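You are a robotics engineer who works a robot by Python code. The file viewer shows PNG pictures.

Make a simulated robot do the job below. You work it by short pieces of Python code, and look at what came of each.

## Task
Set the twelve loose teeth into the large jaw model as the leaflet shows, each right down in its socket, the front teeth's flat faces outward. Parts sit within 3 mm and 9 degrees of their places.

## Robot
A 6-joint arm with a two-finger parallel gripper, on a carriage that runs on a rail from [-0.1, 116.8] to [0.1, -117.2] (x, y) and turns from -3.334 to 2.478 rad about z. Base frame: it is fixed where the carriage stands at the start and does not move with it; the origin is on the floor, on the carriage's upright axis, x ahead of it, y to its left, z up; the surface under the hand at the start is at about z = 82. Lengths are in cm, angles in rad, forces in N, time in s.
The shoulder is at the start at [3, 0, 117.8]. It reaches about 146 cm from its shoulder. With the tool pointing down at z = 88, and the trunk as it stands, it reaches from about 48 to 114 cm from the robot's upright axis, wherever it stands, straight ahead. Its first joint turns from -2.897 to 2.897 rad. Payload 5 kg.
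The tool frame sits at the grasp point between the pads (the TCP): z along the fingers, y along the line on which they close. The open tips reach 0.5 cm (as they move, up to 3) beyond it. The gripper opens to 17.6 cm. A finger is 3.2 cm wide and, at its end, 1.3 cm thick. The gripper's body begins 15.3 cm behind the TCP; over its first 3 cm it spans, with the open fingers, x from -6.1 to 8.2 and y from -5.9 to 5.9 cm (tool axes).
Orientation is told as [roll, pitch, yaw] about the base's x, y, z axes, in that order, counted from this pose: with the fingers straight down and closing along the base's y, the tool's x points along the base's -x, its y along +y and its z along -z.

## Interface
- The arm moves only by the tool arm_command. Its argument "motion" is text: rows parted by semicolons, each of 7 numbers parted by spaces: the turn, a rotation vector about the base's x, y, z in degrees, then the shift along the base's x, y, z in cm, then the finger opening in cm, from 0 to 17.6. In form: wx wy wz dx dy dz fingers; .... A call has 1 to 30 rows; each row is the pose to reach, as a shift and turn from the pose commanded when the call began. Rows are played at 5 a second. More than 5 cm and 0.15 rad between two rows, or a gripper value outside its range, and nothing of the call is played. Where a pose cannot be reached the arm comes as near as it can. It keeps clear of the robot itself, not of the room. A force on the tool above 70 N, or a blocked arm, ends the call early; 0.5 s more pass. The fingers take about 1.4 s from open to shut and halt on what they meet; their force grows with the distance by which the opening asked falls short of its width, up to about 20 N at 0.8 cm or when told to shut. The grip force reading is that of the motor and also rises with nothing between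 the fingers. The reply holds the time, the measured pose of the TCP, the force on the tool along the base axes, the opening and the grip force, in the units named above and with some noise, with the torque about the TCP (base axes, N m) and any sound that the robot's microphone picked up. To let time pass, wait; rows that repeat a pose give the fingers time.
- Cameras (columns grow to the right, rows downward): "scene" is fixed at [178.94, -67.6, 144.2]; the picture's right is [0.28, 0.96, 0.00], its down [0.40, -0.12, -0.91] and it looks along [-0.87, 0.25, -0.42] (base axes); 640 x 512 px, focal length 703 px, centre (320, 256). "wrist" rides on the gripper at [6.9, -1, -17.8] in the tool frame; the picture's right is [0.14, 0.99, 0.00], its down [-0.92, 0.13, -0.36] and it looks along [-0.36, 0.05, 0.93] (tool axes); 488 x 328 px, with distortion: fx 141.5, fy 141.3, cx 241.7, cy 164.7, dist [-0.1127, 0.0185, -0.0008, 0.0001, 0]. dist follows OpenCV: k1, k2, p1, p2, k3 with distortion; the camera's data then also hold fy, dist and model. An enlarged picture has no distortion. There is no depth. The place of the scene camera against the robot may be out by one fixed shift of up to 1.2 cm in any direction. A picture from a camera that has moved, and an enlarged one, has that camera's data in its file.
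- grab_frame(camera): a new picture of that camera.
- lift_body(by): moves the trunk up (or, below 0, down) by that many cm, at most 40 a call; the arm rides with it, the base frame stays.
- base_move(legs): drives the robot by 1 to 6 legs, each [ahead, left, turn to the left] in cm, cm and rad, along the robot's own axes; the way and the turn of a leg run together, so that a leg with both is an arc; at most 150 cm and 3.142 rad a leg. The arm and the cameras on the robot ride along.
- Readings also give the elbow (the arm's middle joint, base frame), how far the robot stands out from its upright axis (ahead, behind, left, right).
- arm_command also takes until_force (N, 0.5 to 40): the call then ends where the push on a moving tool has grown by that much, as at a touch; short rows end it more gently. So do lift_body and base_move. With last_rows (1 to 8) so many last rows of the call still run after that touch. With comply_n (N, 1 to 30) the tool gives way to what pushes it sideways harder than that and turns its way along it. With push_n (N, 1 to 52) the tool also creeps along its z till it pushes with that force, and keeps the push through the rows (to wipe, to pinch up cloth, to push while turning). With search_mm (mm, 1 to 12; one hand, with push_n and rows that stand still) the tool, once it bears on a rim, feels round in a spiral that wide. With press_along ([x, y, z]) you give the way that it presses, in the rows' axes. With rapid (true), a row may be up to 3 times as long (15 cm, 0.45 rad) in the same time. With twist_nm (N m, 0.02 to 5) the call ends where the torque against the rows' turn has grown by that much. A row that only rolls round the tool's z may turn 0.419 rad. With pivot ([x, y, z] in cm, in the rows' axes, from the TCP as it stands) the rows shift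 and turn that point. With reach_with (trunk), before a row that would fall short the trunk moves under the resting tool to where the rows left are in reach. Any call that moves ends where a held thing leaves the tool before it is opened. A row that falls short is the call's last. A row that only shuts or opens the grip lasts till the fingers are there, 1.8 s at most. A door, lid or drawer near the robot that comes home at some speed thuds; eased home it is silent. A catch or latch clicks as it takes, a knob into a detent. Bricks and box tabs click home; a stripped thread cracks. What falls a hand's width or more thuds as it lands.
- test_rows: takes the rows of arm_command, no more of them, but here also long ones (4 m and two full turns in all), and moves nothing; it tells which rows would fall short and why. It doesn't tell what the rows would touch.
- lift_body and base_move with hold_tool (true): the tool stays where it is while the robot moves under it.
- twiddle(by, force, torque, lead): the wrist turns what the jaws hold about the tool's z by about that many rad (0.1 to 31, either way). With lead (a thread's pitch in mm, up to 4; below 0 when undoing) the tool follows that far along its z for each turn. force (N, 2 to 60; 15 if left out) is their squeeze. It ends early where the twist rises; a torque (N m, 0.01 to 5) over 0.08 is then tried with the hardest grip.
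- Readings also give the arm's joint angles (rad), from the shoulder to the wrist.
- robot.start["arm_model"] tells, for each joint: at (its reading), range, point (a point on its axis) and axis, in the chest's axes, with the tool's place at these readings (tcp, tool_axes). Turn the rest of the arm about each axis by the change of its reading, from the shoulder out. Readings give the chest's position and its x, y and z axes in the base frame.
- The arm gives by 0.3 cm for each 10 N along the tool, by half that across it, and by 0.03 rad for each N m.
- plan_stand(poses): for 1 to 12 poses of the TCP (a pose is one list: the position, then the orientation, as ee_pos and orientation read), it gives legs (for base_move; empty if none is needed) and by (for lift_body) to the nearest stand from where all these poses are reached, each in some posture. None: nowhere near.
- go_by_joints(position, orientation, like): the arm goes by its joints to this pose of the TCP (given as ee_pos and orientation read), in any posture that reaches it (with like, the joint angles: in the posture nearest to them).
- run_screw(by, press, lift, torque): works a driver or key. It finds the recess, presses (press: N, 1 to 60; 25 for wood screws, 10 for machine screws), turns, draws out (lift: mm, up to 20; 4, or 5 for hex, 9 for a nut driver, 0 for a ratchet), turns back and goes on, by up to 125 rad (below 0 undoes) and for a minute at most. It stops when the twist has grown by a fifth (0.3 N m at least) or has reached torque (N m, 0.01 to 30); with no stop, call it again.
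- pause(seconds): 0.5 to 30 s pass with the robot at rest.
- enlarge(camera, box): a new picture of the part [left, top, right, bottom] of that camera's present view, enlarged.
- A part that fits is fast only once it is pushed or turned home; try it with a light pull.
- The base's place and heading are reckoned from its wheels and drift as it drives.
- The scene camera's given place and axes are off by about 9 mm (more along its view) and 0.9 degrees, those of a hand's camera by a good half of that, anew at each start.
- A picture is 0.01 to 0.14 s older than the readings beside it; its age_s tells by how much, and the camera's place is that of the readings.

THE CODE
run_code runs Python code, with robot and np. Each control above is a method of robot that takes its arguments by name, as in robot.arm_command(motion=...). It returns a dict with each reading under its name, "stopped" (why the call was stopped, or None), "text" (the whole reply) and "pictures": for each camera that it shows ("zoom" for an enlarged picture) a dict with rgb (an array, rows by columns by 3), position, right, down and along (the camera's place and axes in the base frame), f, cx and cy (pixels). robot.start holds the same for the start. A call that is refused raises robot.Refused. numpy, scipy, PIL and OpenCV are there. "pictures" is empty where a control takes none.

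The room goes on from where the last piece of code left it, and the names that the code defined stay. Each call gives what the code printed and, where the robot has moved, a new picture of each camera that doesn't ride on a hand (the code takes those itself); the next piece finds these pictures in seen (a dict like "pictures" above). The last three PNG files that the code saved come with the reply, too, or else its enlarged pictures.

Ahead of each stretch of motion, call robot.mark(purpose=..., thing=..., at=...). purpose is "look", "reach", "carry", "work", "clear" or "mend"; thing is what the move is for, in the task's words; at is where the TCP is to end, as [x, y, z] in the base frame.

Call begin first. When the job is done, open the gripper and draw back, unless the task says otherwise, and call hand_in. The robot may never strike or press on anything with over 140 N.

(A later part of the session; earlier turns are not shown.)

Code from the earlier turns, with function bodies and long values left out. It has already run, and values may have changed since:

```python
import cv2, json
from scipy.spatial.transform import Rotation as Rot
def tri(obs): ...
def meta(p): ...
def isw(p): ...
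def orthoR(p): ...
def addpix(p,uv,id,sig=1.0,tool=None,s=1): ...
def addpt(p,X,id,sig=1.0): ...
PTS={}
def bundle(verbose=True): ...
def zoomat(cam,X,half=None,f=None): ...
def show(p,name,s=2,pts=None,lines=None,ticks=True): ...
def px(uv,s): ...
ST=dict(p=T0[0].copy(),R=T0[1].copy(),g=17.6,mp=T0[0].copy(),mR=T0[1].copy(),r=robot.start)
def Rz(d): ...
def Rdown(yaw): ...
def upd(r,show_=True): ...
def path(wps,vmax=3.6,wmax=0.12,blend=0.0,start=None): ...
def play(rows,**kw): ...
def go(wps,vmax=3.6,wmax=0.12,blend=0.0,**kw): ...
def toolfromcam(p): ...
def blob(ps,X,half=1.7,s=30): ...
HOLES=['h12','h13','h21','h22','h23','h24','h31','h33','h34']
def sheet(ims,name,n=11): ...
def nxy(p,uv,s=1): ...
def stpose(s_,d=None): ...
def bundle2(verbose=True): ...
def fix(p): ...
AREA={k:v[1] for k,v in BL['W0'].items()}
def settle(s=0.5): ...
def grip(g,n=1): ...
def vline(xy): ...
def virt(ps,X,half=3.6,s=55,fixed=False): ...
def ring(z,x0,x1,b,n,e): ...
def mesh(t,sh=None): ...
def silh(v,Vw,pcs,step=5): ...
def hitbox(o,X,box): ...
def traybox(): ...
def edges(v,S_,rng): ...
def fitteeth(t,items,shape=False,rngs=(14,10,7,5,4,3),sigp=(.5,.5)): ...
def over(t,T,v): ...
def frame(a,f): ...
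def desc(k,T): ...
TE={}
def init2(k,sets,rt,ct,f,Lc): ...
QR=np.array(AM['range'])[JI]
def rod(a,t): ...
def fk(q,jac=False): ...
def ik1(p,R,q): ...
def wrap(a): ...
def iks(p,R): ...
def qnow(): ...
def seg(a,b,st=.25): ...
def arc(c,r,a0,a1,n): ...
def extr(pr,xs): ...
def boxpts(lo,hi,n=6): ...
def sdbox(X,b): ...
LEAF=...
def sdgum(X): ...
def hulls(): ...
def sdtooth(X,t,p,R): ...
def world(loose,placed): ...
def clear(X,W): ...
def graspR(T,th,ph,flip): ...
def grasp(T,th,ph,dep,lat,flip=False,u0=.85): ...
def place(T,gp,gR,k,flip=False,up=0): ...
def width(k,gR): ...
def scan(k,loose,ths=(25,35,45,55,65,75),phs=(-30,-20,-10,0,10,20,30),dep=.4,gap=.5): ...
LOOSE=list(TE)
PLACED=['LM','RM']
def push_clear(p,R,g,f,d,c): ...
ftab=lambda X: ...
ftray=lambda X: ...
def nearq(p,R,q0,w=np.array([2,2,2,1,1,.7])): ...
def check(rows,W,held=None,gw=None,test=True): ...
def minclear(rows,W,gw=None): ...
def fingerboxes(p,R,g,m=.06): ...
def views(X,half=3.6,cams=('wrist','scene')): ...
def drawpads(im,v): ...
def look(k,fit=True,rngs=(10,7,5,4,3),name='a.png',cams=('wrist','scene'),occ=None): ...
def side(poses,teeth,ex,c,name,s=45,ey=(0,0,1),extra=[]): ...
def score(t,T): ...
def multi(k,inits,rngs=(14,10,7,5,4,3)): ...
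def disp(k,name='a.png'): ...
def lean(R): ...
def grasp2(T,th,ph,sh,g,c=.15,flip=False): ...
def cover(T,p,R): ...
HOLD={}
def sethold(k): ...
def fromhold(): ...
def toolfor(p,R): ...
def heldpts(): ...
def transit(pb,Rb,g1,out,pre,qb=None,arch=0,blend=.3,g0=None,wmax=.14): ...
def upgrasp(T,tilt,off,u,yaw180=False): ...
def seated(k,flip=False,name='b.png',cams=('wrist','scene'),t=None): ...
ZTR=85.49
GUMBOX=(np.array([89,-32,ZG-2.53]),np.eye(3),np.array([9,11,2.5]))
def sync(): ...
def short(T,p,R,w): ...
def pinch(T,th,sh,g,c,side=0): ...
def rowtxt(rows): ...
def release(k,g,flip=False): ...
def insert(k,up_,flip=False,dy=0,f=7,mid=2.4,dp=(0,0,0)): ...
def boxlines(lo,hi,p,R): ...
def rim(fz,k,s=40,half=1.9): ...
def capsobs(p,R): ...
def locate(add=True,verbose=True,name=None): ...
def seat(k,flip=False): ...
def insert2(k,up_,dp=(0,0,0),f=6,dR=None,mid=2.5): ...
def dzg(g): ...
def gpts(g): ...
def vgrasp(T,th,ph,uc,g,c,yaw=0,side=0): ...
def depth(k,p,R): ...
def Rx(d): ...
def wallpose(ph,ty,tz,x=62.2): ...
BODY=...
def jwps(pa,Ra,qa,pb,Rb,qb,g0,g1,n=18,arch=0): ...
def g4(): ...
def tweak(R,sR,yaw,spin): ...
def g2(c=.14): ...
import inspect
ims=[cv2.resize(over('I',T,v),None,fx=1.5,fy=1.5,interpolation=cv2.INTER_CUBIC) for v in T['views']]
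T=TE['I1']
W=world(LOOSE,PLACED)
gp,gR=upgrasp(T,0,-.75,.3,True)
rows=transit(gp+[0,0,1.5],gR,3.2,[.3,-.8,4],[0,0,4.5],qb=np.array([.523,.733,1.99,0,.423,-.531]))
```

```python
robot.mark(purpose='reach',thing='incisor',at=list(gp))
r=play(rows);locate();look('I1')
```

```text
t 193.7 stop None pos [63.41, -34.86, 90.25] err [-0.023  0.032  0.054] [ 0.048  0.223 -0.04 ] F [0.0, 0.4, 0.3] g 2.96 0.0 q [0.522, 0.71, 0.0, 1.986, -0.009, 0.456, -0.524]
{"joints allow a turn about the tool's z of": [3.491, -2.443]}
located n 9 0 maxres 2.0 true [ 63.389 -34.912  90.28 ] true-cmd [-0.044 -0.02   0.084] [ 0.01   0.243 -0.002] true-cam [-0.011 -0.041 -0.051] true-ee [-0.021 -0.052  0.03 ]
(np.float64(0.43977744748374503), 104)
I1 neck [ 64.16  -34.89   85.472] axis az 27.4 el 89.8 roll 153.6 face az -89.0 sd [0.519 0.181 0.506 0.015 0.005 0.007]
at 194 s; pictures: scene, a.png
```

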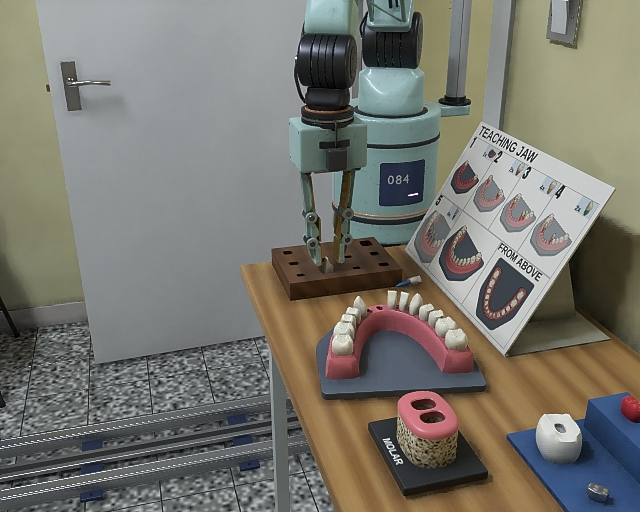

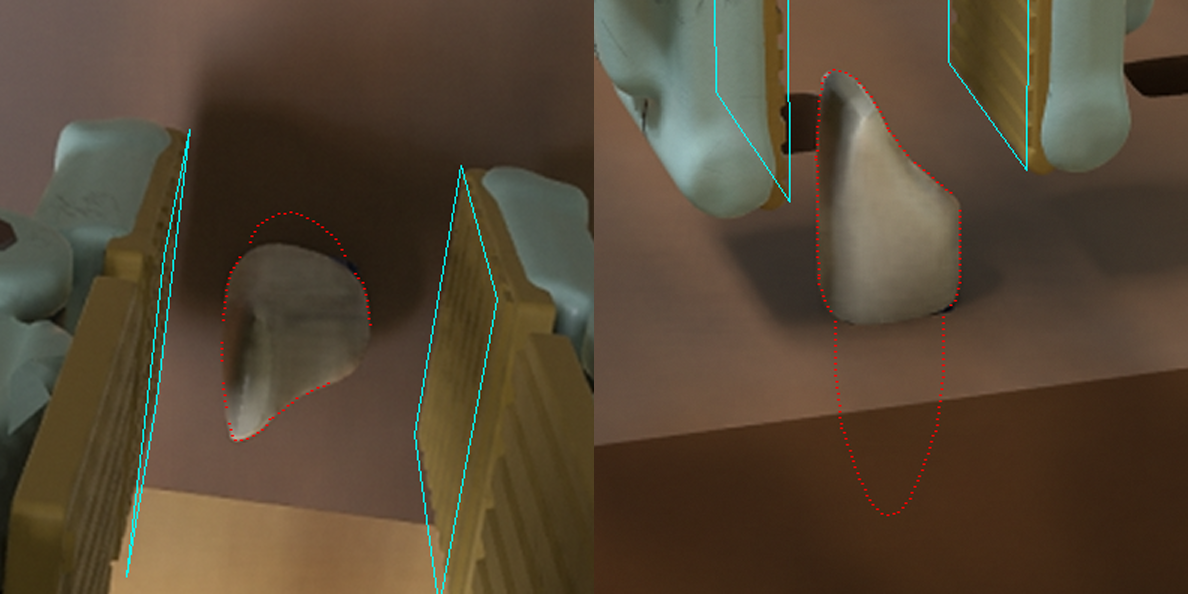

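```python
sync();T=TE['I1'];T['R']=Rz(-89.3);gp,gR=upgrasp(T,0,-.75,.3,True)
r=go([(gp,gR,2.6)],vmax=1.0);grip(0);locate();look('I1');sethold('I1')
```

```text
t 194.7 stop None pos [63.52, -34.84, 88.77] err [0.11  0.059 0.098] [-0.115 -0.001 -0.184] F [-0.1, 0.6, -0.4] g 2.56 0.0 q [0.522, 0.731, 0.0, 1.993, -0.005, 0.419, -0.525]
{"joints allow a turn about the tool's z of": [3.491, -2.443]}
t 195.5 stop None pos [63.53, -34.85, 88.75] err [0.12  0.049 0.078] [-0.225 -0.403 -0.242] F [0.3, 0.0, -0.6] g 1.7 20.0 q [0.524, 0.728, 0.0, 2.0, 0.0, 0.405, -0.532]
{'mean force': [-0.05, 0.0, 0.1], "joints allow a turn about the tool's z of": [3.491, -2.443]}
located n 10 0 maxres 1.5 true [ 63.459 -34.921  88.664] true-cmd [ 0.049 -0.023 -0.009] [-0.26  -0.417 -0.19 ] true-cam [-0.042  0.109 -0.067] true-ee [-0.071 -0.071 -0.086]
(np.float64(0.14208240473543382), 54)
I1 neck [ 64.186 -34.917  85.481] axis az 134.6 el 89.8 roll 45.1 face az -90.3 sd [0.658 0.253 0.997 0.015 0.007 0.012]
in hand: neck [-0.704  0.013  3.188] axis [-0.005 -0.002 -1.   ] face [ 0.015 -1.     0.002] cover (np.float64(0.35), np.float64(3.25)) short -0.15
at 196 s; pictures: scene, a.png
```

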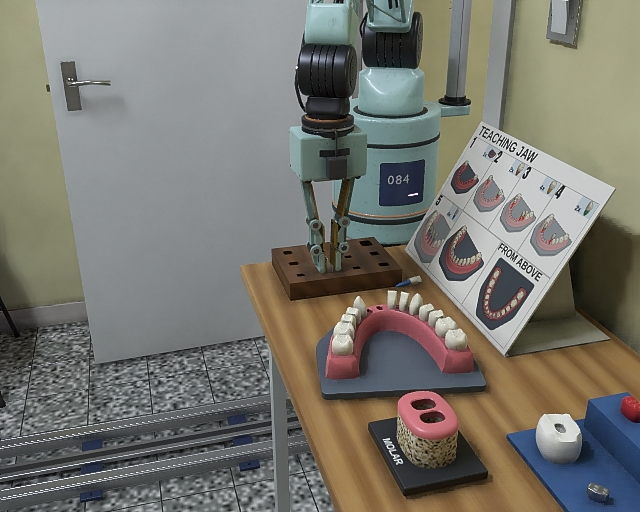

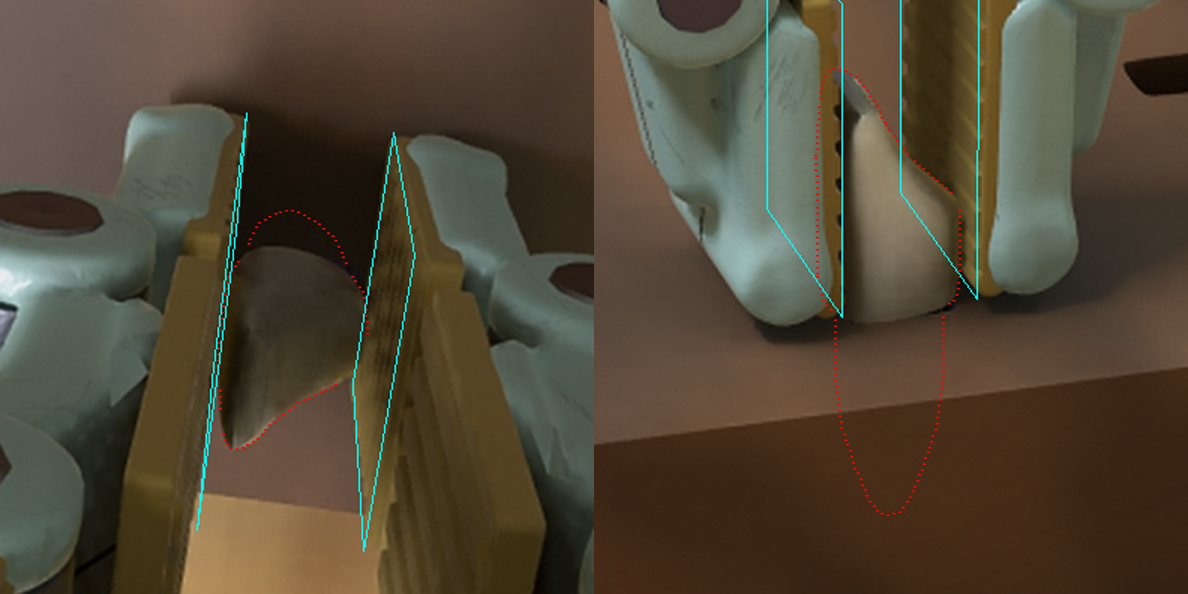

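```python
LOOSE.remove('I1');k='LI2';sp,sR=seat(k);W=world(LOOSE,PLACED);sync()
e=toolfor(sp,sR);print([clear(gpts(g)@e[1].T+e[0],W) for g in (1.7,2.4)])
h=toolfor(sp+[0,0,3.7],sR)
rows=transit(h[0],h[1],0,[0,0,7],[0,0,4.8],qb=np.array([.392,.864,1.592,0,.686,.846]))
check(rows,W,heldpts(),1.7)
for p,R,g in rows[:5]+rows[-6:]: print(p+R@HOLD['p'])
```

```text
[[(0.27, 'gum'), (0.39, 'LC'), (0.5, 'RI1')], [(0.25, 'gum'), (0.48, 'LC'), (0.49, 'RI1')]]
15 rows; clearance [('h-gum', (0.8, 14)), ('h-LC', (0.91, 14)), ('tray', (1.34, 0)), ('LC', (1.48, 14)), ('RI1', (1.57, 14)), ('h-RI1', (2.0, 13))] max dq 0.15 limit margin 0.57 end q [ 0.39   0.823  1.586 -0.008  0.732  0.839]
every row is in reach
[ 64.186 -34.917  86.57 ]
[ 64.186 -34.917  88.819]
[ 64.353 -34.904  91.895]
[ 65.949 -34.782  92.73 ]
[ 67.889 -34.632  93.007]
[ 77.465 -33.811  94.393]
[ 79.343 -33.625  94.669]
[ 81.206 -33.43   94.927]
[ 82.241 -33.317  93.593]
[ 82.265 -33.314  91.388]
[ 82.265 -33.314  90.3  ]
at 196 s; pictures: scene
```

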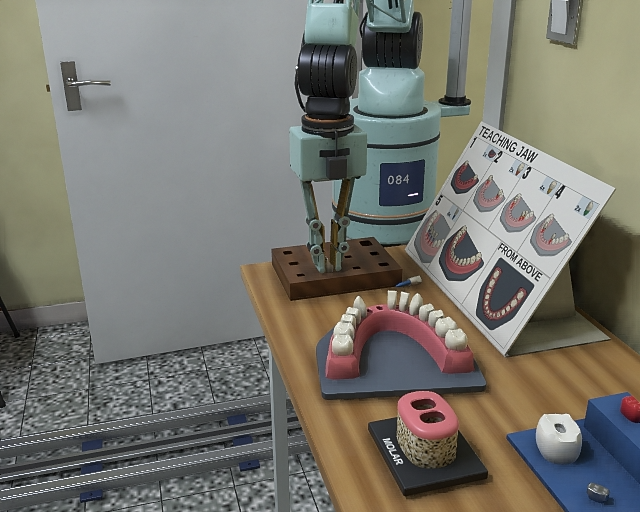

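```python
robot.mark(purpose='carry',thing='incisor',at=list(h[0]))
r=play(rows);print(r['stopped'],r['grip_width'])
locate();fromhold();print('pred',T['p']-sp);look('I1',occ=[GUMBOX]);print(T['p']-sp,np.degrees(Rot.from_matrix(T['R']@sR.T).as_rotvec()))
```

```text
t 198.9 stop None pos [82.05, -32.47, 93.51] err [0.036 0.169 0.026] [0.214 0.244 0.087] F [-0.1, 0.3, 0.0] g 1.7 18.8 q [0.389, 0.824, 0.0, 1.583, -0.005, 0.738, 0.834]
{"joints allow a turn about the tool's z of": [2.094, -3.84]}
None 1.7
located n 11 0 maxres 2.9 true [ 82.037 -32.533  93.432] true-cmd [ 0.023  0.106 -0.052] [0.221 0.262 0.137] true-cam [0.022 0.025 0.058] true-ee [-0.013 -0.063 -0.078]
pred [0.01  0.118 3.644]
(np.float64(0.4792953745464281), 134)
I1 neck [ 82.238 -33.202  90.309] axis az -100.3 el 89.7 roll -150.1 face az -160.4 sd [0.126 0.143 0.786 0.006 0.003 0.006]
[-0.026  0.112  3.709] [ 0.282 -0.052  0.452]
at 199 s; pictures: scene, a.png
```

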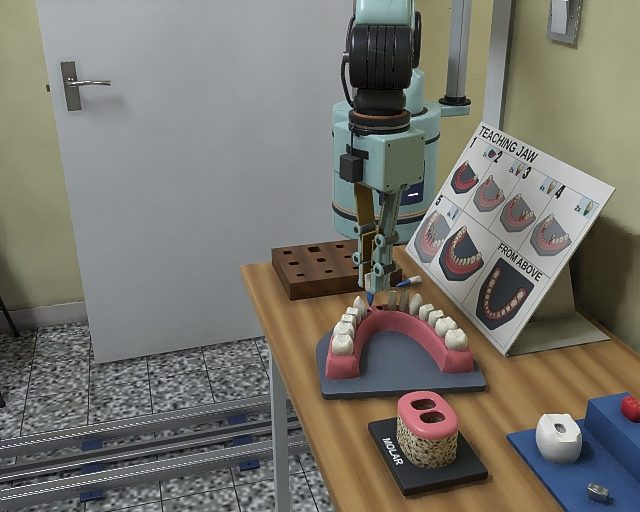

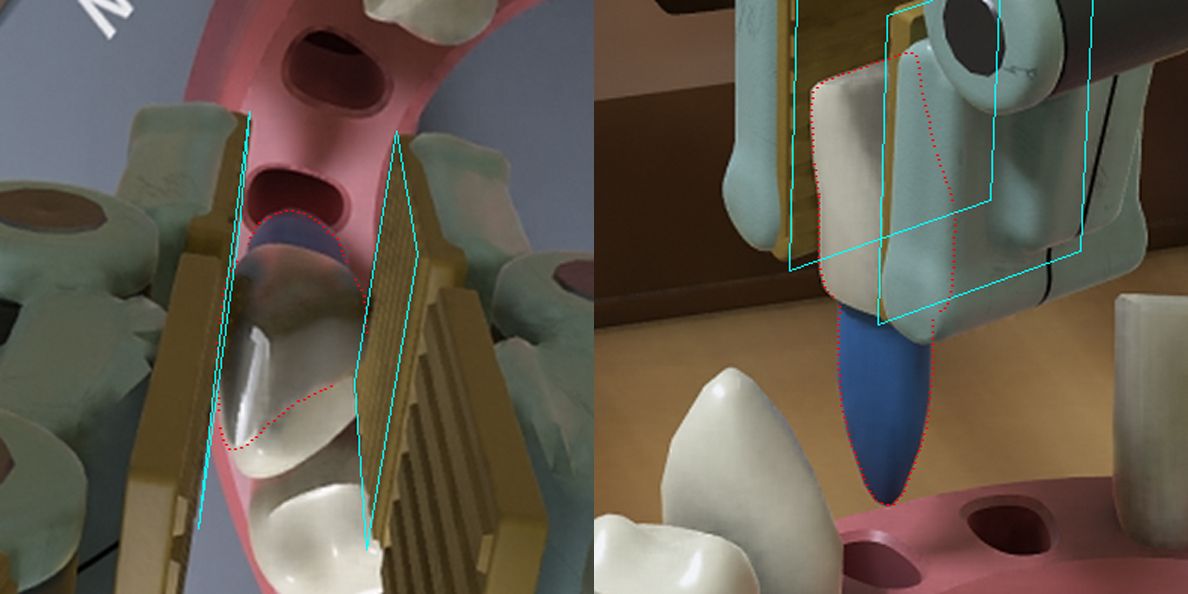

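```python
sethold('I1');r=insert2('LI2',-0.05,dp=np.array([-.05,0,0]),f=5);print(r['stopped'])
look('I1',fit=False,occ=[GUMBOX])
```

```text
in hand: neck [-0.698 -0.024  3.123] axis [-0.004 -0.008 -1.   ] face [ 0.009 -1.     0.008] cover (np.float64(0.25), np.float64(3.25)) short -0.08
t 201.3 stop None pos [81.96, -32.57, 89.79] err [-0.053  0.075  0.117] [-0.104 -0.42   0.007] F [1.0, 0.7, 3.2] g 1.7 19.2 q [0.391, 0.86, 0.0, 1.597, -0.002, 0.681, 0.831]
{"joints allow a turn about the tool's z of": [2.094, -3.84]}
located n 9 0 maxres 0.6 true [ 81.975 -32.6    89.756] true-cmd [-0.038  0.046  0.083] [-0.084 -0.441  0.092] true-cam [ 0.031  0.103 -0.037] true-ee [ 0.015 -0.03  -0.034]
neck - seat [-0.063  0.042  0.035]
None
I1 neck [ 82.202 -33.273  86.635] axis az -158.0 el 89.5 roll -92.3 face az -160.4 sd [0.126 0.143 0.786 0.006 0.003 0.006]
at 201 s; pictures: scene, a.png
```

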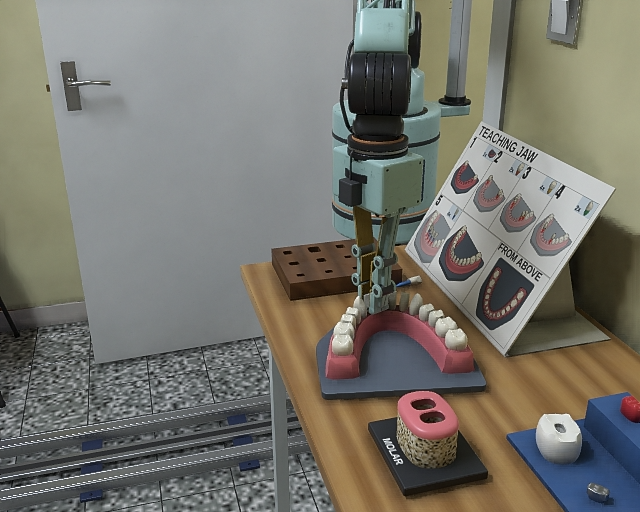

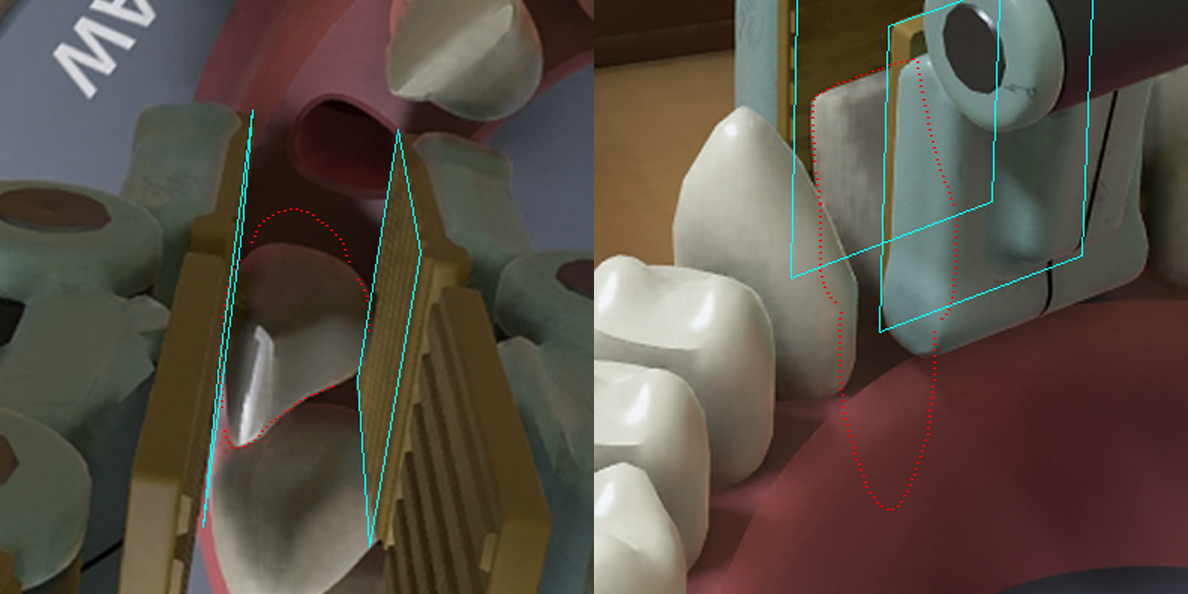

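```python
release('LI2',2.5)
T=TE['I3'];W=world([],PLACED)
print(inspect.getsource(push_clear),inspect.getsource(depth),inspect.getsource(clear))
for ph in (-20,-10,-5,0,5,10,20,30):
  for th in (60,68,74,80,90):
    out=[]
    for flip in (True,):
      for sh in (.6,.9,1.2):
        gp,gR=grasp2(T,th,ph,sh,1.7,flip=flip)
        out.append((sh,clear(gpts(2.3)@gR.T+gp,[w for w in W if w[0]!='table'])[:2],tuple(map(float,cover(T,gp,gR) or ()))))
    print(ph,th,out)
```

```text
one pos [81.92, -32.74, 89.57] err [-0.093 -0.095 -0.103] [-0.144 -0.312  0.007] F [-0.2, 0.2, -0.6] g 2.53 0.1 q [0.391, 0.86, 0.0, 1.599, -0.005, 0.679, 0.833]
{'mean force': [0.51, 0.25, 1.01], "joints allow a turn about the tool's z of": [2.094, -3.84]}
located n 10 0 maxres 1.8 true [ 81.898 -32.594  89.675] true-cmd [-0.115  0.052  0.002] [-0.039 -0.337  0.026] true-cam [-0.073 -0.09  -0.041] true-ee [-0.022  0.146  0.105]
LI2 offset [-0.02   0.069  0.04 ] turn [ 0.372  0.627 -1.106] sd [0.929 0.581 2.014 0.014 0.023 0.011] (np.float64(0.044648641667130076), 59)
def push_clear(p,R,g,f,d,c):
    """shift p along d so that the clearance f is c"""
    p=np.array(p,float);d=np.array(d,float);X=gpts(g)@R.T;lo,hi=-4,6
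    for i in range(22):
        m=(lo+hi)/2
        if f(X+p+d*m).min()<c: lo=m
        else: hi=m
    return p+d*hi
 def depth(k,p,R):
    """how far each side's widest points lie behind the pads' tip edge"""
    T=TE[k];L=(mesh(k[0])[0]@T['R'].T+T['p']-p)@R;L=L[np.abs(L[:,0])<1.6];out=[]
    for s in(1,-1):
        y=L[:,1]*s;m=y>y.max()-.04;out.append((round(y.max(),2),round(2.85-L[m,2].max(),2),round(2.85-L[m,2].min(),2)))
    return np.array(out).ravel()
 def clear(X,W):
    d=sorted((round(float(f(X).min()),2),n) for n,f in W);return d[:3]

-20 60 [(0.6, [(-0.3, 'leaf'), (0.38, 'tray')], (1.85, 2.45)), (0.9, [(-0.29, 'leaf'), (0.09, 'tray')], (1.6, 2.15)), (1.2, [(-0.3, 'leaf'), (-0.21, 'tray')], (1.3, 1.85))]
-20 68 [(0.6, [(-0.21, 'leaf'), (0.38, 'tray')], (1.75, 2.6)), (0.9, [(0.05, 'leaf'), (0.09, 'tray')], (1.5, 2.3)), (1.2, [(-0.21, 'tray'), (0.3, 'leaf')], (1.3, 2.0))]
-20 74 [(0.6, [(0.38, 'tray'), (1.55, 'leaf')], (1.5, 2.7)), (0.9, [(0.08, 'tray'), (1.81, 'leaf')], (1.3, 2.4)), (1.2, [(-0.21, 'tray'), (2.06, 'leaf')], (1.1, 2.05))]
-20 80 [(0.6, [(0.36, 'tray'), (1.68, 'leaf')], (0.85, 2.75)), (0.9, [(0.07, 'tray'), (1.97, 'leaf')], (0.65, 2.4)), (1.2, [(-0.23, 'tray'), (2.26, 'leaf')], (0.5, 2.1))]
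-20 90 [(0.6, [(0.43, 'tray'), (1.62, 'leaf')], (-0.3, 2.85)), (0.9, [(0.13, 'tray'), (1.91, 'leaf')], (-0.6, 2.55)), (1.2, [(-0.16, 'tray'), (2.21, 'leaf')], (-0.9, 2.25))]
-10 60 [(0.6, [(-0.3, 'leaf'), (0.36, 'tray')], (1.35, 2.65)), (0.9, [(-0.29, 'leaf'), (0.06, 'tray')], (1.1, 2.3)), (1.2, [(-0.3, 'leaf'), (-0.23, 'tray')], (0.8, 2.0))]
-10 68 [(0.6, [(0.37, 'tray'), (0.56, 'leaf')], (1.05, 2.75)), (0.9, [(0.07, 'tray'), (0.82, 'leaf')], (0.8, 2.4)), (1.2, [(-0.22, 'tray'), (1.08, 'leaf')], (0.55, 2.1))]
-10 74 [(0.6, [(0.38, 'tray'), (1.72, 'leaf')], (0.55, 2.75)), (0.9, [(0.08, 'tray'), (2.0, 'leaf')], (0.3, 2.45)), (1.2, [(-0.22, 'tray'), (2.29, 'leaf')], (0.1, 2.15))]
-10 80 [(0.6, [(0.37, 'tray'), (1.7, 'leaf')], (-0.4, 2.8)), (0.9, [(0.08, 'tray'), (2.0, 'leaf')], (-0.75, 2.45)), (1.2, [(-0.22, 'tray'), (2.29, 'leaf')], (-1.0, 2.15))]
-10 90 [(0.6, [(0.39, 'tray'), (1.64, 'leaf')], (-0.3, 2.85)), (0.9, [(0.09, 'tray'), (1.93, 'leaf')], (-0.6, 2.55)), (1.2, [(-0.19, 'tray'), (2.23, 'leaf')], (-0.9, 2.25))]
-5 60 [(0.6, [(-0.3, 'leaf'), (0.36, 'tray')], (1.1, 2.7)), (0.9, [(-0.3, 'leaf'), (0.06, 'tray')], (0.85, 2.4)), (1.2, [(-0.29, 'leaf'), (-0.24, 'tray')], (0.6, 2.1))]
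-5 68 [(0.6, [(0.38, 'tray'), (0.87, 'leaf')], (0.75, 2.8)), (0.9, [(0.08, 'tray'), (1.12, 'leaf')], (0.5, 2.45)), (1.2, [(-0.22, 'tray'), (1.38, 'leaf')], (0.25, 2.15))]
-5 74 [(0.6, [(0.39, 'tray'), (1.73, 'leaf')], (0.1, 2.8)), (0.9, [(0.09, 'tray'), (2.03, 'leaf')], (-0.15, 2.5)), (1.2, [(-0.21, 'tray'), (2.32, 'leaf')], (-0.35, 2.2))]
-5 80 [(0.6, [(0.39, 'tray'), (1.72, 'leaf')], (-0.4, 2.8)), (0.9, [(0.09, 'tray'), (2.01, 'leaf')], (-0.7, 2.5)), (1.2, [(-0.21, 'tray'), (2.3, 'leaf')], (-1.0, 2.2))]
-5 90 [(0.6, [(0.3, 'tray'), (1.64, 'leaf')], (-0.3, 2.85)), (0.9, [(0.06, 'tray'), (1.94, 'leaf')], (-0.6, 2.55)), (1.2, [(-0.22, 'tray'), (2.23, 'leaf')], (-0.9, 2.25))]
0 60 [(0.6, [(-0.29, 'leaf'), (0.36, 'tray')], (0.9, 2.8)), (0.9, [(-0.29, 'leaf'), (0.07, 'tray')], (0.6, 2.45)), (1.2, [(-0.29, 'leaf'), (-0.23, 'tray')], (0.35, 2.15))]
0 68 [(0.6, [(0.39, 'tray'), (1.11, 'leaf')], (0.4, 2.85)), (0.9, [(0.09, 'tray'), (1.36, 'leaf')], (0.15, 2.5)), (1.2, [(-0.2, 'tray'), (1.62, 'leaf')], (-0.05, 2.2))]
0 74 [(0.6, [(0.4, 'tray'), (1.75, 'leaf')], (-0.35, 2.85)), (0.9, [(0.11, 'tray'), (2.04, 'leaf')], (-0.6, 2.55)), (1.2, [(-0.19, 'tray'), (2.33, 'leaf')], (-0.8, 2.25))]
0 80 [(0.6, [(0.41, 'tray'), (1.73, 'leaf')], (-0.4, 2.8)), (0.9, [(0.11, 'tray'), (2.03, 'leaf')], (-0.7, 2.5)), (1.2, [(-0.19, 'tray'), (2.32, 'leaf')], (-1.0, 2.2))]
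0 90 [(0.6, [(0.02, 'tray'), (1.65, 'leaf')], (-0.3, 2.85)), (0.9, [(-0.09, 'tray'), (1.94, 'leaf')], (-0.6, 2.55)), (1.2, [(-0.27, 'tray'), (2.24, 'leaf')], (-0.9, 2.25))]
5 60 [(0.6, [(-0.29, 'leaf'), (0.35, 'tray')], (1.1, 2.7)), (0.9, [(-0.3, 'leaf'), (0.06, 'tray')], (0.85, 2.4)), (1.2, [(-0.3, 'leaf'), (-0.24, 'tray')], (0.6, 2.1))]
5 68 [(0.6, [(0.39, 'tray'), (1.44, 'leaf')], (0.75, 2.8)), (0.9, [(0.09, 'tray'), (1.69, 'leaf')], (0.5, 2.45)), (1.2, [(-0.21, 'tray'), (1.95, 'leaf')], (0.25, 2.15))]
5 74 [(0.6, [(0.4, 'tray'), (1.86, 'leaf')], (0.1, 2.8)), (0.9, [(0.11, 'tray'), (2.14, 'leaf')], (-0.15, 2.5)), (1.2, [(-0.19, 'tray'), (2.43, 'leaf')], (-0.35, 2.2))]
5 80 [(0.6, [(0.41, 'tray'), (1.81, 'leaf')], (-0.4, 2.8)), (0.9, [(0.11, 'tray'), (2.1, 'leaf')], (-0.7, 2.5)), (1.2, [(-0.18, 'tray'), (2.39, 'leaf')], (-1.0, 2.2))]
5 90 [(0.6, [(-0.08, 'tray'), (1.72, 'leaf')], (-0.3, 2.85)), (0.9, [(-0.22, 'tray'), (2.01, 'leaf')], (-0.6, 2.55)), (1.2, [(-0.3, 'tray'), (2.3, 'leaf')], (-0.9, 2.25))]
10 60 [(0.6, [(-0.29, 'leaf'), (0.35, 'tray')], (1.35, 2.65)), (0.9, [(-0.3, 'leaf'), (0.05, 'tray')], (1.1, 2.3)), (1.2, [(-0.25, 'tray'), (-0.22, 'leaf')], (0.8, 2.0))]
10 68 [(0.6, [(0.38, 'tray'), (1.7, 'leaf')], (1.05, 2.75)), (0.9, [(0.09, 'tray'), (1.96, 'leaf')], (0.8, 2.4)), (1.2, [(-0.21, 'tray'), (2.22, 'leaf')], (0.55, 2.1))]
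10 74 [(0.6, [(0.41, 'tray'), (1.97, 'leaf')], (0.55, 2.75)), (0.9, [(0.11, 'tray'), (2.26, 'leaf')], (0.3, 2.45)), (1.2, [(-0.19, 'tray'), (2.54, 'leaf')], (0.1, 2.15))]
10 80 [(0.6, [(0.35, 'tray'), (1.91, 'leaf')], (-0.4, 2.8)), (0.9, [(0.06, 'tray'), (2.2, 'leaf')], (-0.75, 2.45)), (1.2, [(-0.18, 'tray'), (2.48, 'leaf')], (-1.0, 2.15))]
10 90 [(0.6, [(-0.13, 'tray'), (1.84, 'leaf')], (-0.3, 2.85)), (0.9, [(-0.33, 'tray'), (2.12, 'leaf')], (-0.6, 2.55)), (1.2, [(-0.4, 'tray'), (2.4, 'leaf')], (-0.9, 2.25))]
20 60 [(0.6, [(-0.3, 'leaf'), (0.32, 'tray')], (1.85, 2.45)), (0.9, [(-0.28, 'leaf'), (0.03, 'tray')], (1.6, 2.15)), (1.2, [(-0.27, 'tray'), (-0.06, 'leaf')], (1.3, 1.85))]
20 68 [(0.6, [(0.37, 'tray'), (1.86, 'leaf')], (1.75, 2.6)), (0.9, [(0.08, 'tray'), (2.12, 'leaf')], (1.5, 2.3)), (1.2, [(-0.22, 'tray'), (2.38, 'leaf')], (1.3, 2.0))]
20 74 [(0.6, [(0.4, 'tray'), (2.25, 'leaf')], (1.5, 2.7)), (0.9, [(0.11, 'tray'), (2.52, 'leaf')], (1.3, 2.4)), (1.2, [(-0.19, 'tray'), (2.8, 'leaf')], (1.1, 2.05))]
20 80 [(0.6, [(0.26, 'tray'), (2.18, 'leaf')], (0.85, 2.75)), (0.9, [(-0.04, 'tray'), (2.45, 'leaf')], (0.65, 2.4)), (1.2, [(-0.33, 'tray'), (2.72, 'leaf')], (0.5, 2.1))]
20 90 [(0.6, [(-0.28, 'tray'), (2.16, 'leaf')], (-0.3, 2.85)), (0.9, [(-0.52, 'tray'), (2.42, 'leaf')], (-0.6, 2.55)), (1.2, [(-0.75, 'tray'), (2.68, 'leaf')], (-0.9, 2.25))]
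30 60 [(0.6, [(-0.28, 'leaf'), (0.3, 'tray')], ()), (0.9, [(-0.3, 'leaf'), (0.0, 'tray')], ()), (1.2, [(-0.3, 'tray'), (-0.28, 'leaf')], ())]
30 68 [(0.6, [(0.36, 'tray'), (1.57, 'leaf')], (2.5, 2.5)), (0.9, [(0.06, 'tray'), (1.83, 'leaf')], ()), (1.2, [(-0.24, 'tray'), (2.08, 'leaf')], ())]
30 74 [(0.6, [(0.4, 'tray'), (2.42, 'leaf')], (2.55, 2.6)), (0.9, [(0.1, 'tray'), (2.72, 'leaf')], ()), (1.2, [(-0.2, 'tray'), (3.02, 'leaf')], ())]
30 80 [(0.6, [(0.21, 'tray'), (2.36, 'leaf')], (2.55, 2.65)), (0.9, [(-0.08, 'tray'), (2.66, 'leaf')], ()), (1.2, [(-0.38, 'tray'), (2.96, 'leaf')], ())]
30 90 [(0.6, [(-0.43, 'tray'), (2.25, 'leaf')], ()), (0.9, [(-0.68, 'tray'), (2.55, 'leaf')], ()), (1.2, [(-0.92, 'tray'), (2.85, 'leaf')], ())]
at 202 s; pictures: scene, b.png
```

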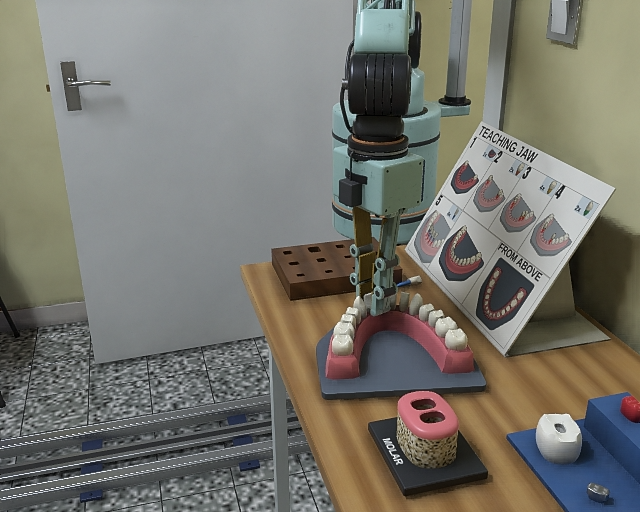

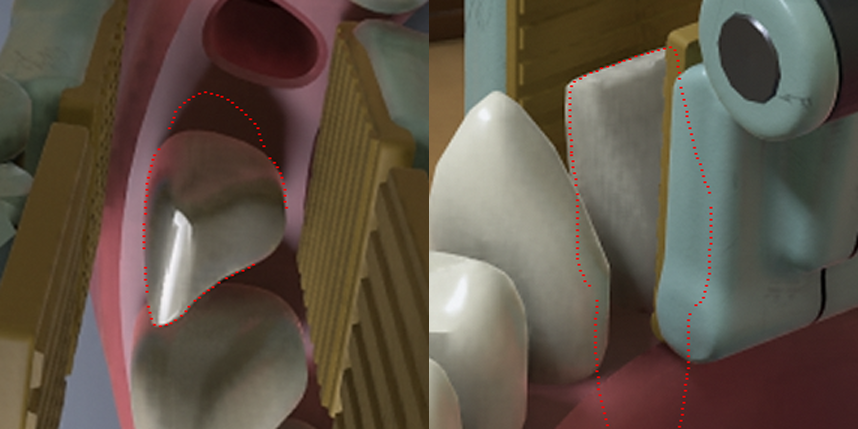

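```python
T=TE['I3'];W=world([],PLACED)
print({k:(PTS[k][:2].round(2),round(AREA[k],2)) for k in HOLES}); print(QR, ST['r'].get('chest_pos'), [k for k in ST['r'].keys()])
def hseat(hk,az): return np.r_[PTS[hk][:2],ZTR],Rz(az)
def hplace(T,gp,gR,hk,az,up):
    sp,sR=hseat(hk,az);M=sR@T['R'].T;return sp+[0,0,up]+M@(gp-T['p']),M@gR
for flip in (False,True):
  for th in (66,70,74,78):
    gp,gR=grasp2(T,th,0,.68,1.7,flip=flip)
    print('flip',flip,'th',th,clear(gpts(2.4)@gR.T+gp,W),tuple(map(float,cover(T,gp,gR))),depth('I3',gp,gR),np.array(iks(gp,gR)).round(2).tolist())
    for hk in ('h33','h32'):
      for az in (90,):
        e=hplace(T,gp,gR,hk,az,.8);print('     ',hk,az,lean(e[1]),clear(gpts(2.4)@e[1].T+e[0],W),clear(BODY@e[1].T+e[0],W),np.array(iks(*e)).round(2).tolist())
```

```text
{'h12': (array([ 53.78, -34.9 ]), np.float64(6.26)), 'h13': (array([ 53.77, -29.5 ]), np.float64(2.96)), 'h21': (array([ 58.99, -40.29]), np.float64(2.91)), 'h22': (array([ 58.98, -34.9 ]), np.float64(3.01)), 'h23': (array([ 58.98, -29.49]), np.float64(1.64)), 'h24': (array([ 58.97, -24.08]), np.float64(3.05)), 'h31': (array([ 64.2 , -40.28]), np.float64(1.7)), 'h33': (array([ 64.19, -29.48]), np.float64(1.65)), 'h34': (array([ 64.18, -24.07]), np.float64(2.93))}
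[[-2.862  2.862]
 [-1.466  2.059]
 [ 0.035  2.566]
 [-2.862  2.862]
 [-2.007  2.007]
 [-3.002  3.002]] None ['stopped', 'text', 'time_s', 'ee_pos', 'orientation', 'ft_force', 'mean force', 'ft_torque', 'grip_width', 'gripper_force', 'joint angles', 'elbow', "joints allow a turn about the tool's z of", 'trunk travel left (down, up)', 'robot x, y, heading', 'stands out', 'chest position', 'chest axes', 'pictures']
flip False th 66 [(-0.3, 'leaf'), (0.12, 'table'), (0.29, 'tray')] (0.5, 2.75) [ 0.79 -0.06  0.58  0.98  0.5   1.05] [[0.11, 0.76, 2.16, -1.26, 0.35, 2.51], [0.11, 0.76, 2.16, 1.88, -0.35, -0.64]]
      h33 90 221 [(0.23, 'tray'), (3.85, 'table'), (12.81, 'RI1')] [(3.47, 'tray'), (7.08, 'table'), (23.93, 'leaf')] [[0.95, 1.01, 2.11, 1.46, 1.15, 0.03]]
Traceback (most recent call last):
  File "code120", line 12, in <module>
    e=hplace(T,gp,gR,hk,az,.8);print('     ',hk,az,lean(e[1]),clear(gpts(2.4)@e[1].T+e[0],W),clear(BODY@e[1].T+e[0],W),np.array(iks(*e)).round(2).tolist())
  File "code120", line 5, in hplace
    sp,sR=hseat(hk,az);M=sR@T['R'].T;return sp+[0,0,up]+M@(gp-T['p']),M@gR
          ~~~~~^^^^^^^
  File "code120", line 3, in hseat
    def hseat(hk,az): return np.r_[PTS[hk][:2],ZTR],Rz(az)
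                                   ~~~^^^^
KeyError: 'h32'
at 202 s; pictures: none, as the robot has not moved
```

```python
PTS['h32']=np.array([64.19,-34.88,85.473])
for flip in (False,True):
  for th in (66,70,74,78,82):
    gp,gR=grasp2(T,th,0,.68,1.7,flip=flip)
    print('flip',flip,'th',th,clear(gpts(2.4)@gR.T+gp,W),tuple(map(float,cover(T,gp,gR))),depth('I3',gp,gR),np.array(iks(gp,gR)).round(2).tolist())
    for hk in ('h33','h32','h31'):
      for az in (90,):
        e=hplace(T,gp,gR,hk,az,.8);print('     ',hk,az,lean(e[1]),clear(BODY@e[1].T+e[0],W)[:2],np.array(iks(*e)).round(2).tolist())
print(ST['r']['robot x, y, heading'],ST['r']['chest position'],ST['r']['elbow'])
```

```text
flip False th 66 [(-0.3, 'leaf'), (0.12, 'table'), (0.29, 'tray')] (0.5, 2.75) [ 0.79 -0.06  0.58  0.98  0.5   1.05] [[0.11, 0.76, 2.16, -1.26, 0.35, 2.51], [0.11, 0.76, 2.16, 1.88, -0.35, -0.64]]
      h33 90 221 [(3.47, 'tray'), (7.08, 'table')] [[0.95, 1.01, 2.11, 1.46, 1.15, 0.03]]
      h32 90 221 [(5.09, 'tray'), (7.08, 'table')] [[1.0, 1.02, 2.01, 1.37, 1.17, 0.12]]
      h31 90 221 [(7.43, 'table'), (8.26, 'tray')] [[1.04, 1.04, 1.91, 1.3, 1.2, 0.21], [1.04, 1.04, 1.91, -1.84, -1.2, -2.93]]
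flip False th 70 [(-0.3, 'leaf'), (0.12, 'table'), (0.31, 'tray')] (0.15, 2.75) [0.79 0.08 0.67 0.98 0.54 1.04] [[0.15, 0.76, 2.15, -1.07, 0.3, 2.29], [0.15, 0.76, 2.15, 2.07, -0.3, -0.85]]
      h33 90 221 [(2.17, 'tray'), (5.78, 'table')] [[0.96, 1.04, 2.1, 1.46, 1.22, 0.0]]
      h32 90 221 [(4.29, 'tray'), (5.78, 'table')] [[1.01, 1.05, 2.0, 1.38, 1.24, 0.1]]
      h31 90 221 [(6.2, 'table'), (7.61, 'tray')] [[1.05, 1.07, 1.89, 1.31, 1.26, 0.19], [1.05, 1.07, 1.89, -1.83, -1.26, -2.95]]
flip False th 74 [(0.12, 'table'), (0.31, 'tray'), (0.92, 'leaf')] (-0.45, 2.75) [0.79 0.24 0.76 0.98 0.59 1.03] [[0.18, 0.75, 2.13, -0.82, 0.27, 2.01], [0.18, 0.75, 2.13, 2.32, -0.27, -1.13]]
      h33 90 221 [(0.86, 'tray'), (4.47, 'table')] [[0.97, 1.08, 2.08, 1.45, 1.29, -0.02]]
      h32 90 221 [(3.68, 'tray'), (4.47, 'table')] [[1.02, 1.09, 1.98, 1.38, 1.3, 0.07]]
      h31 90 221 [(4.96, 'table'), (7.03, 'tray')] [[1.06, 1.11, 1.87, 1.32, 1.33, 0.17]]
flip False th 78 [(0.12, 'table'), (0.32, 'tray'), (1.81, 'leaf')] (-0.45, 2.75) [0.79 0.4  0.87 0.98 0.66 1.03] [[0.22, 0.75, 2.11, -0.52, 0.26, 1.68], [0.22, 0.75, 2.11, 2.62, -0.26, -1.46]]
      h33 90 221 [(-0.06, 'tray'), (3.16, 'table')] [[0.98, 1.12, 2.06, 1.45, 1.36, -0.04]]
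      h32 90 221 [(3.16, 'table'), (3.17, 'tray')] [[1.03, 1.13, 1.96, 1.38, 1.37, 0.05]]
      h31 90 221 [(3.73, 'table'), (6.55, 'tray')] [[1.06, 1.14, 1.85, 1.33, 1.4, 0.15]]
flip False th 82 [(0.12, 'table'), (0.31, 'tray'), (1.8, 'leaf')] (-0.45, 2.75) [0.79 0.58 0.98 0.98 0.72 1.04] [[0.25, 0.76, 2.09, -0.23, 0.28, 1.37]]
      h33 90 221 [(-0.44, 'tray'), (1.86, 'table')] [[0.99, 1.16, 2.04, 1.44, 1.42, -0.06]]
      h32 90 221 [(1.86, 'table'), (2.63, 'tray')] [[1.03, 1.17, 1.94, 1.38, 1.44, 0.04]]
      h31 90 221 [(2.56, 'table'), (6.18, 'tray')] [[1.07, 1.18, 1.83, 1.33, 1.46, 0.13]]
flip True th 66 [(0.12, 'table'), (0.29, 'tray'), (0.57, 'leaf')] (0.5, 2.75) [ 0.98  0.5   1.05  0.79 -0.06  0.58] [[0.11, 0.76, 2.16, -1.26, 0.35, -0.64], [0.11, 0.76, 2.16, 1.88, -0.35, 2.51]]
      h33 90 221 [(2.77, 'tray'), (5.01, 'table')] [[0.95, 1.01, 2.11, -1.68, -1.15, 0.03]]
      h32 90 221 [(5.04, 'table'), (5.95, 'tray')] [[1.0, 1.02, 2.01, -1.77, -1.17, 0.12]]
      h31 90 221 [(6.84, 'table'), (8.26, 'tray')] [[1.04, 1.04, 1.91, 1.3, 1.2, -2.93], [1.04, 1.04, 1.91, -1.84, -1.2, 0.21]]
flip True th 70 [(0.12, 'table'), (0.31, 'tray'), (1.79, 'leaf')] (0.15, 2.75) [0.98 0.54 1.04 0.79 0.08 0.67] [[0.15, 0.76, 2.15, -1.07, 0.3, -0.85], [0.15, 0.76, 2.15, 2.07, -0.3, 2.29]]
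      h33 90 221 [(2.11, 'tray'), (3.56, 'table')] [[0.96, 1.04, 2.1, -1.69, -1.22, 0.0]]
      h32 90 221 [(3.59, 'table'), (4.94, 'tray')] [[1.01, 1.05, 2.0, -1.76, -1.24, 0.1]]
      h31 90 221 [(5.74, 'table'), (7.61, 'tray')] [[1.05, 1.07, 1.89, 1.31, 1.26, -2.95], [1.05, 1.07, 1.89, -1.83, -1.26, 0.19]]
flip True th 74 [(0.12, 'table'), (0.31, 'tray'), (1.82, 'leaf')] (-0.45, 2.75) [0.98 0.59 1.03 0.79 0.24 0.76] [[0.18, 0.75, 2.13, -0.82, 0.27, -1.13], [0.18, 0.75, 2.13, 2.32, -0.27, 2.01]]
      h33 90 221 [(1.55, 'tray'), (2.11, 'table')] [[0.97, 1.08, 2.08, -1.69, -1.29, -0.02]]
      h32 90 221 [(2.13, 'table'), (3.99, 'tray')] [[1.02, 1.09, 1.98, -1.76, -1.3, 0.07]]
      h31 90 221 [(4.76, 'table'), (7.03, 'tray')] [[1.06, 1.11, 1.87, -1.82, -1.33, 0.17]]
flip True th 78 [(0.12, 'table'), (0.32, 'tray'), (1.81, 'leaf')] (-0.45, 2.75) [0.98 0.66 1.03 0.79 0.4  0.87] [[0.22, 0.75, 2.11, -0.52, 0.26, -1.46], [0.22, 0.75, 2.11, 2.62, -0.26, 1.68]]
      h33 90 221 [(0.67, 'table'), (1.05, 'tray')] [[0.98, 1.12, 2.06, -1.7, -1.36, -0.04]]
      h32 90 221 [(0.67, 'table'), (3.17, 'tray')] [[1.03, 1.13, 1.96, -1.76, -1.37, 0.05]]
      h31 90 221 [(4.0, 'table'), (6.55, 'tray')] [[1.06, 1.14, 1.85, -1.81, -1.4, 0.15]]
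flip True th 82 [(0.12, 'table'), (0.31, 'tray'), (1.8, 'leaf')] (-0.45, 2.75) [0.98 0.72 1.04 0.79 0.58 0.98] [[0.25, 0.76, 2.09, -0.23, 0.28, -1.77]]
      h33 90 221 [(-0.75, 'table'), (0.2, 'tray')] [[0.99, 1.16, 2.04, -1.7, -1.42, -0.06]]
      h32 90 221 [(-0.34, 'table'), (2.63, 'tray')] [[1.03, 1.17, 1.94, -1.76, -1.44, 0.04]]
      h31 90 221 [(3.48, 'table'), (6.18, 'tray')] [[1.07, 1.18, 1.83, -1.81, -1.46, 0.13]]
[0.3, 0.12, -0.003] [0.0, -0.03, 117.7] [51.62, -19.92, 156.83]
at 202 s; pictures: none, as the robot has not moved
```

```python
T=TE['I3'];W=world(LOOSE,PLACED);sync()
gp,gR=grasp2(T,79,0,.42,1.7,flip=False)
print(clear(gpts(3.2)@gR.T+gp,W),clear(BODY@gR.T+gp,W),cover(T,gp,gR),depth('I3',gp,gR),gR[:,2])
e=hplace(T,gp,gR,'h32',90,.5);print(clear(BODY@e[1].T+e[0],W))
rows=transit(gp+[0,.15,1.8],gR,3.2,[0,0,4.5],[0,.3,5],qb=np.array([.22,.75,2.11,-.45,.26,1.6]))
check(rows,W)
print(BODY.min(0),BODY.max(0))
p=robot.grab_frame(camera='scene')['pictures']['scene']
c,Rl,hl=LEAF;cs=np.array([c+Rl@(hl*np.array(s)) for s in [(-1,-1,-1),(1,-1,-1),(1,1,-1),(-1,1,-1),(-1,-1,-1),(-1,-1,1),(1,-1,1),(1,1,1),(-1,1,1),(-1,-1,1)]])
show(p,'a.png',2,lines=[cs])
```

```text
[(0.1, 'table'), (0.51, 'tray'), (0.6, 'I3')] [(2.43, 'leaf'), (14.36, 'I3'), (15.03, 'tray')] (np.float64(-0.2), np.float64(3.0)) [0.79 0.41 0.86 0.98 0.64 1.  ] [ 0.021 -0.119 -0.993]
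[(2.8, 'table'), (2.96, 'tray'), (27.07, 'I3')]
11 rows; clearance [('LI2', (0.34, 0)), ('RI1', (0.41, 0)), ('LC', (0.56, 0)), ('tray', (0.66, 10)), ('I3', (0.97, 10)), ('gum', (1.26, 0))] max dq 0.11 limit margin 0.46 end q [ 0.223  0.727  2.106 -0.409  0.285  1.567]
every row is in reach
[ -6.2    -6.    -39.263] [  9.    6.  -15.2]
at 202 s; pictures: scene, a.png
```

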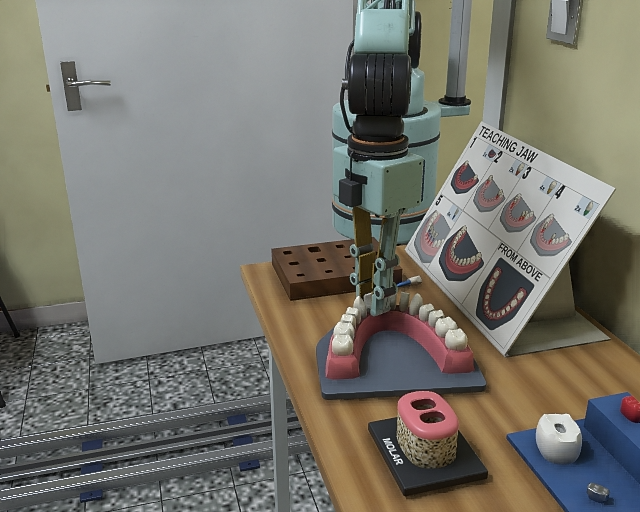

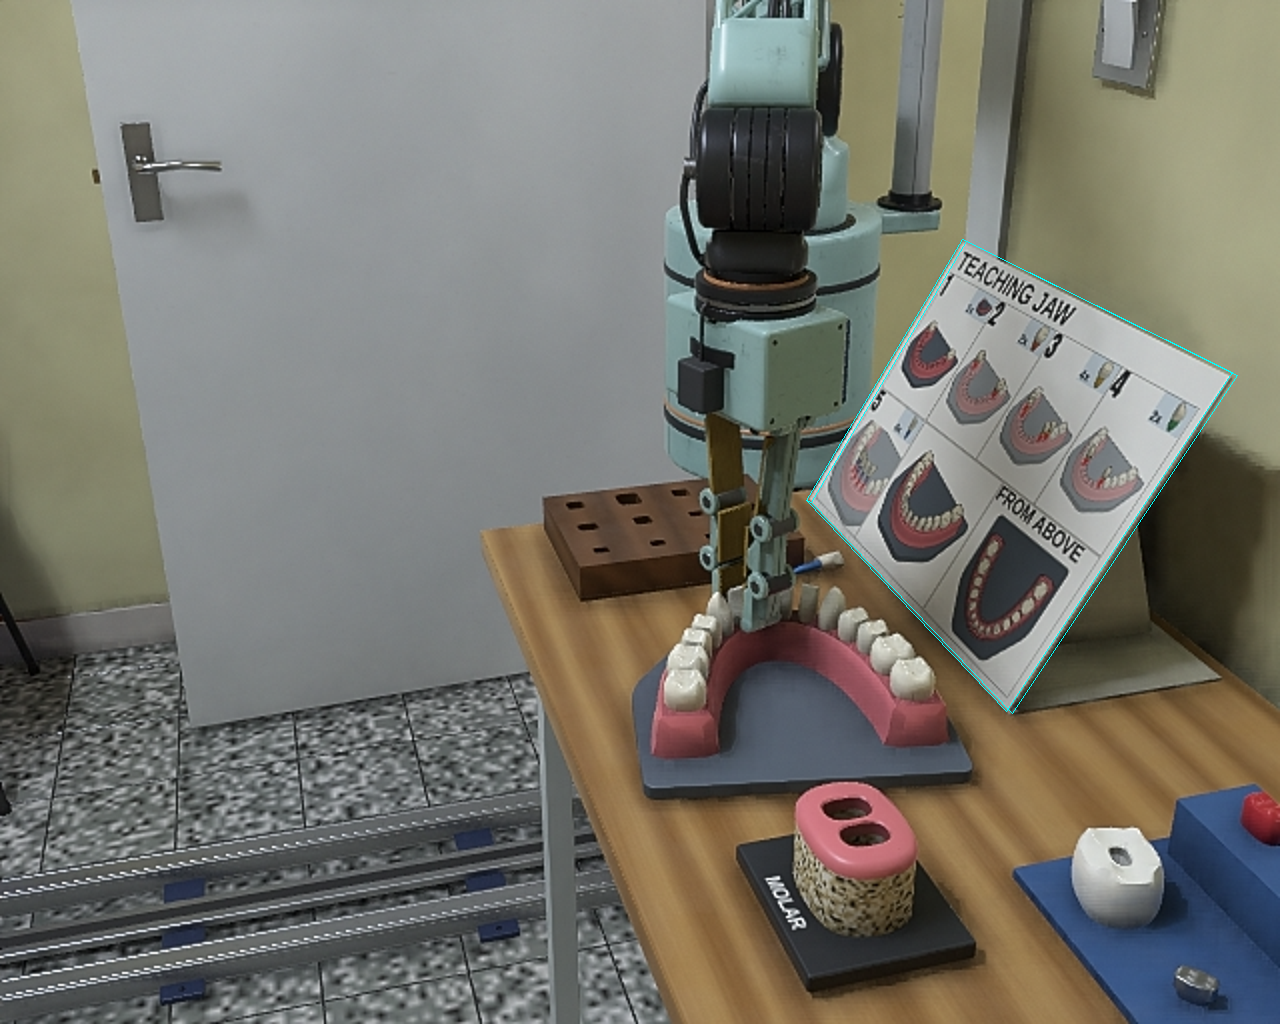

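```python
robot.mark(purpose='reach',thing='incisor',at=list(gp))
r=play(rows);locate();look('I3')
```

```text
t 204.8 stop None pos [67.21, -18.29, 86.92] err [0.056 0.056 0.027] [0.126 0.08  0.065] F [-0.4, 0.5, 0.0] g 3.18 0.1 q [0.223, 0.726, 0.0, 2.105, -0.398, 0.286, 1.555]
{"joints allow a turn about the tool's z of": [1.396, -4.538]}
located n 3 4 maxres 0.5 true [ 67.111 -18.29   86.871] true-cmd [-0.042  0.056 -0.023] [0.133 0.058 0.025] true-cam [-0.085 -0.038 -0.051] true-ee [-0.099  0.    -0.049]
(np.float64(0.027702360369832882), 223)
I3 neck [ 67.471 -20.143  82.702] axis az 99.7 el 4.2 roll -39.9 face az -173.7 sd [0.076 0.095 0.489 0.002 0.004 0.004]
at 205 s; pictures: scene, a.png
```

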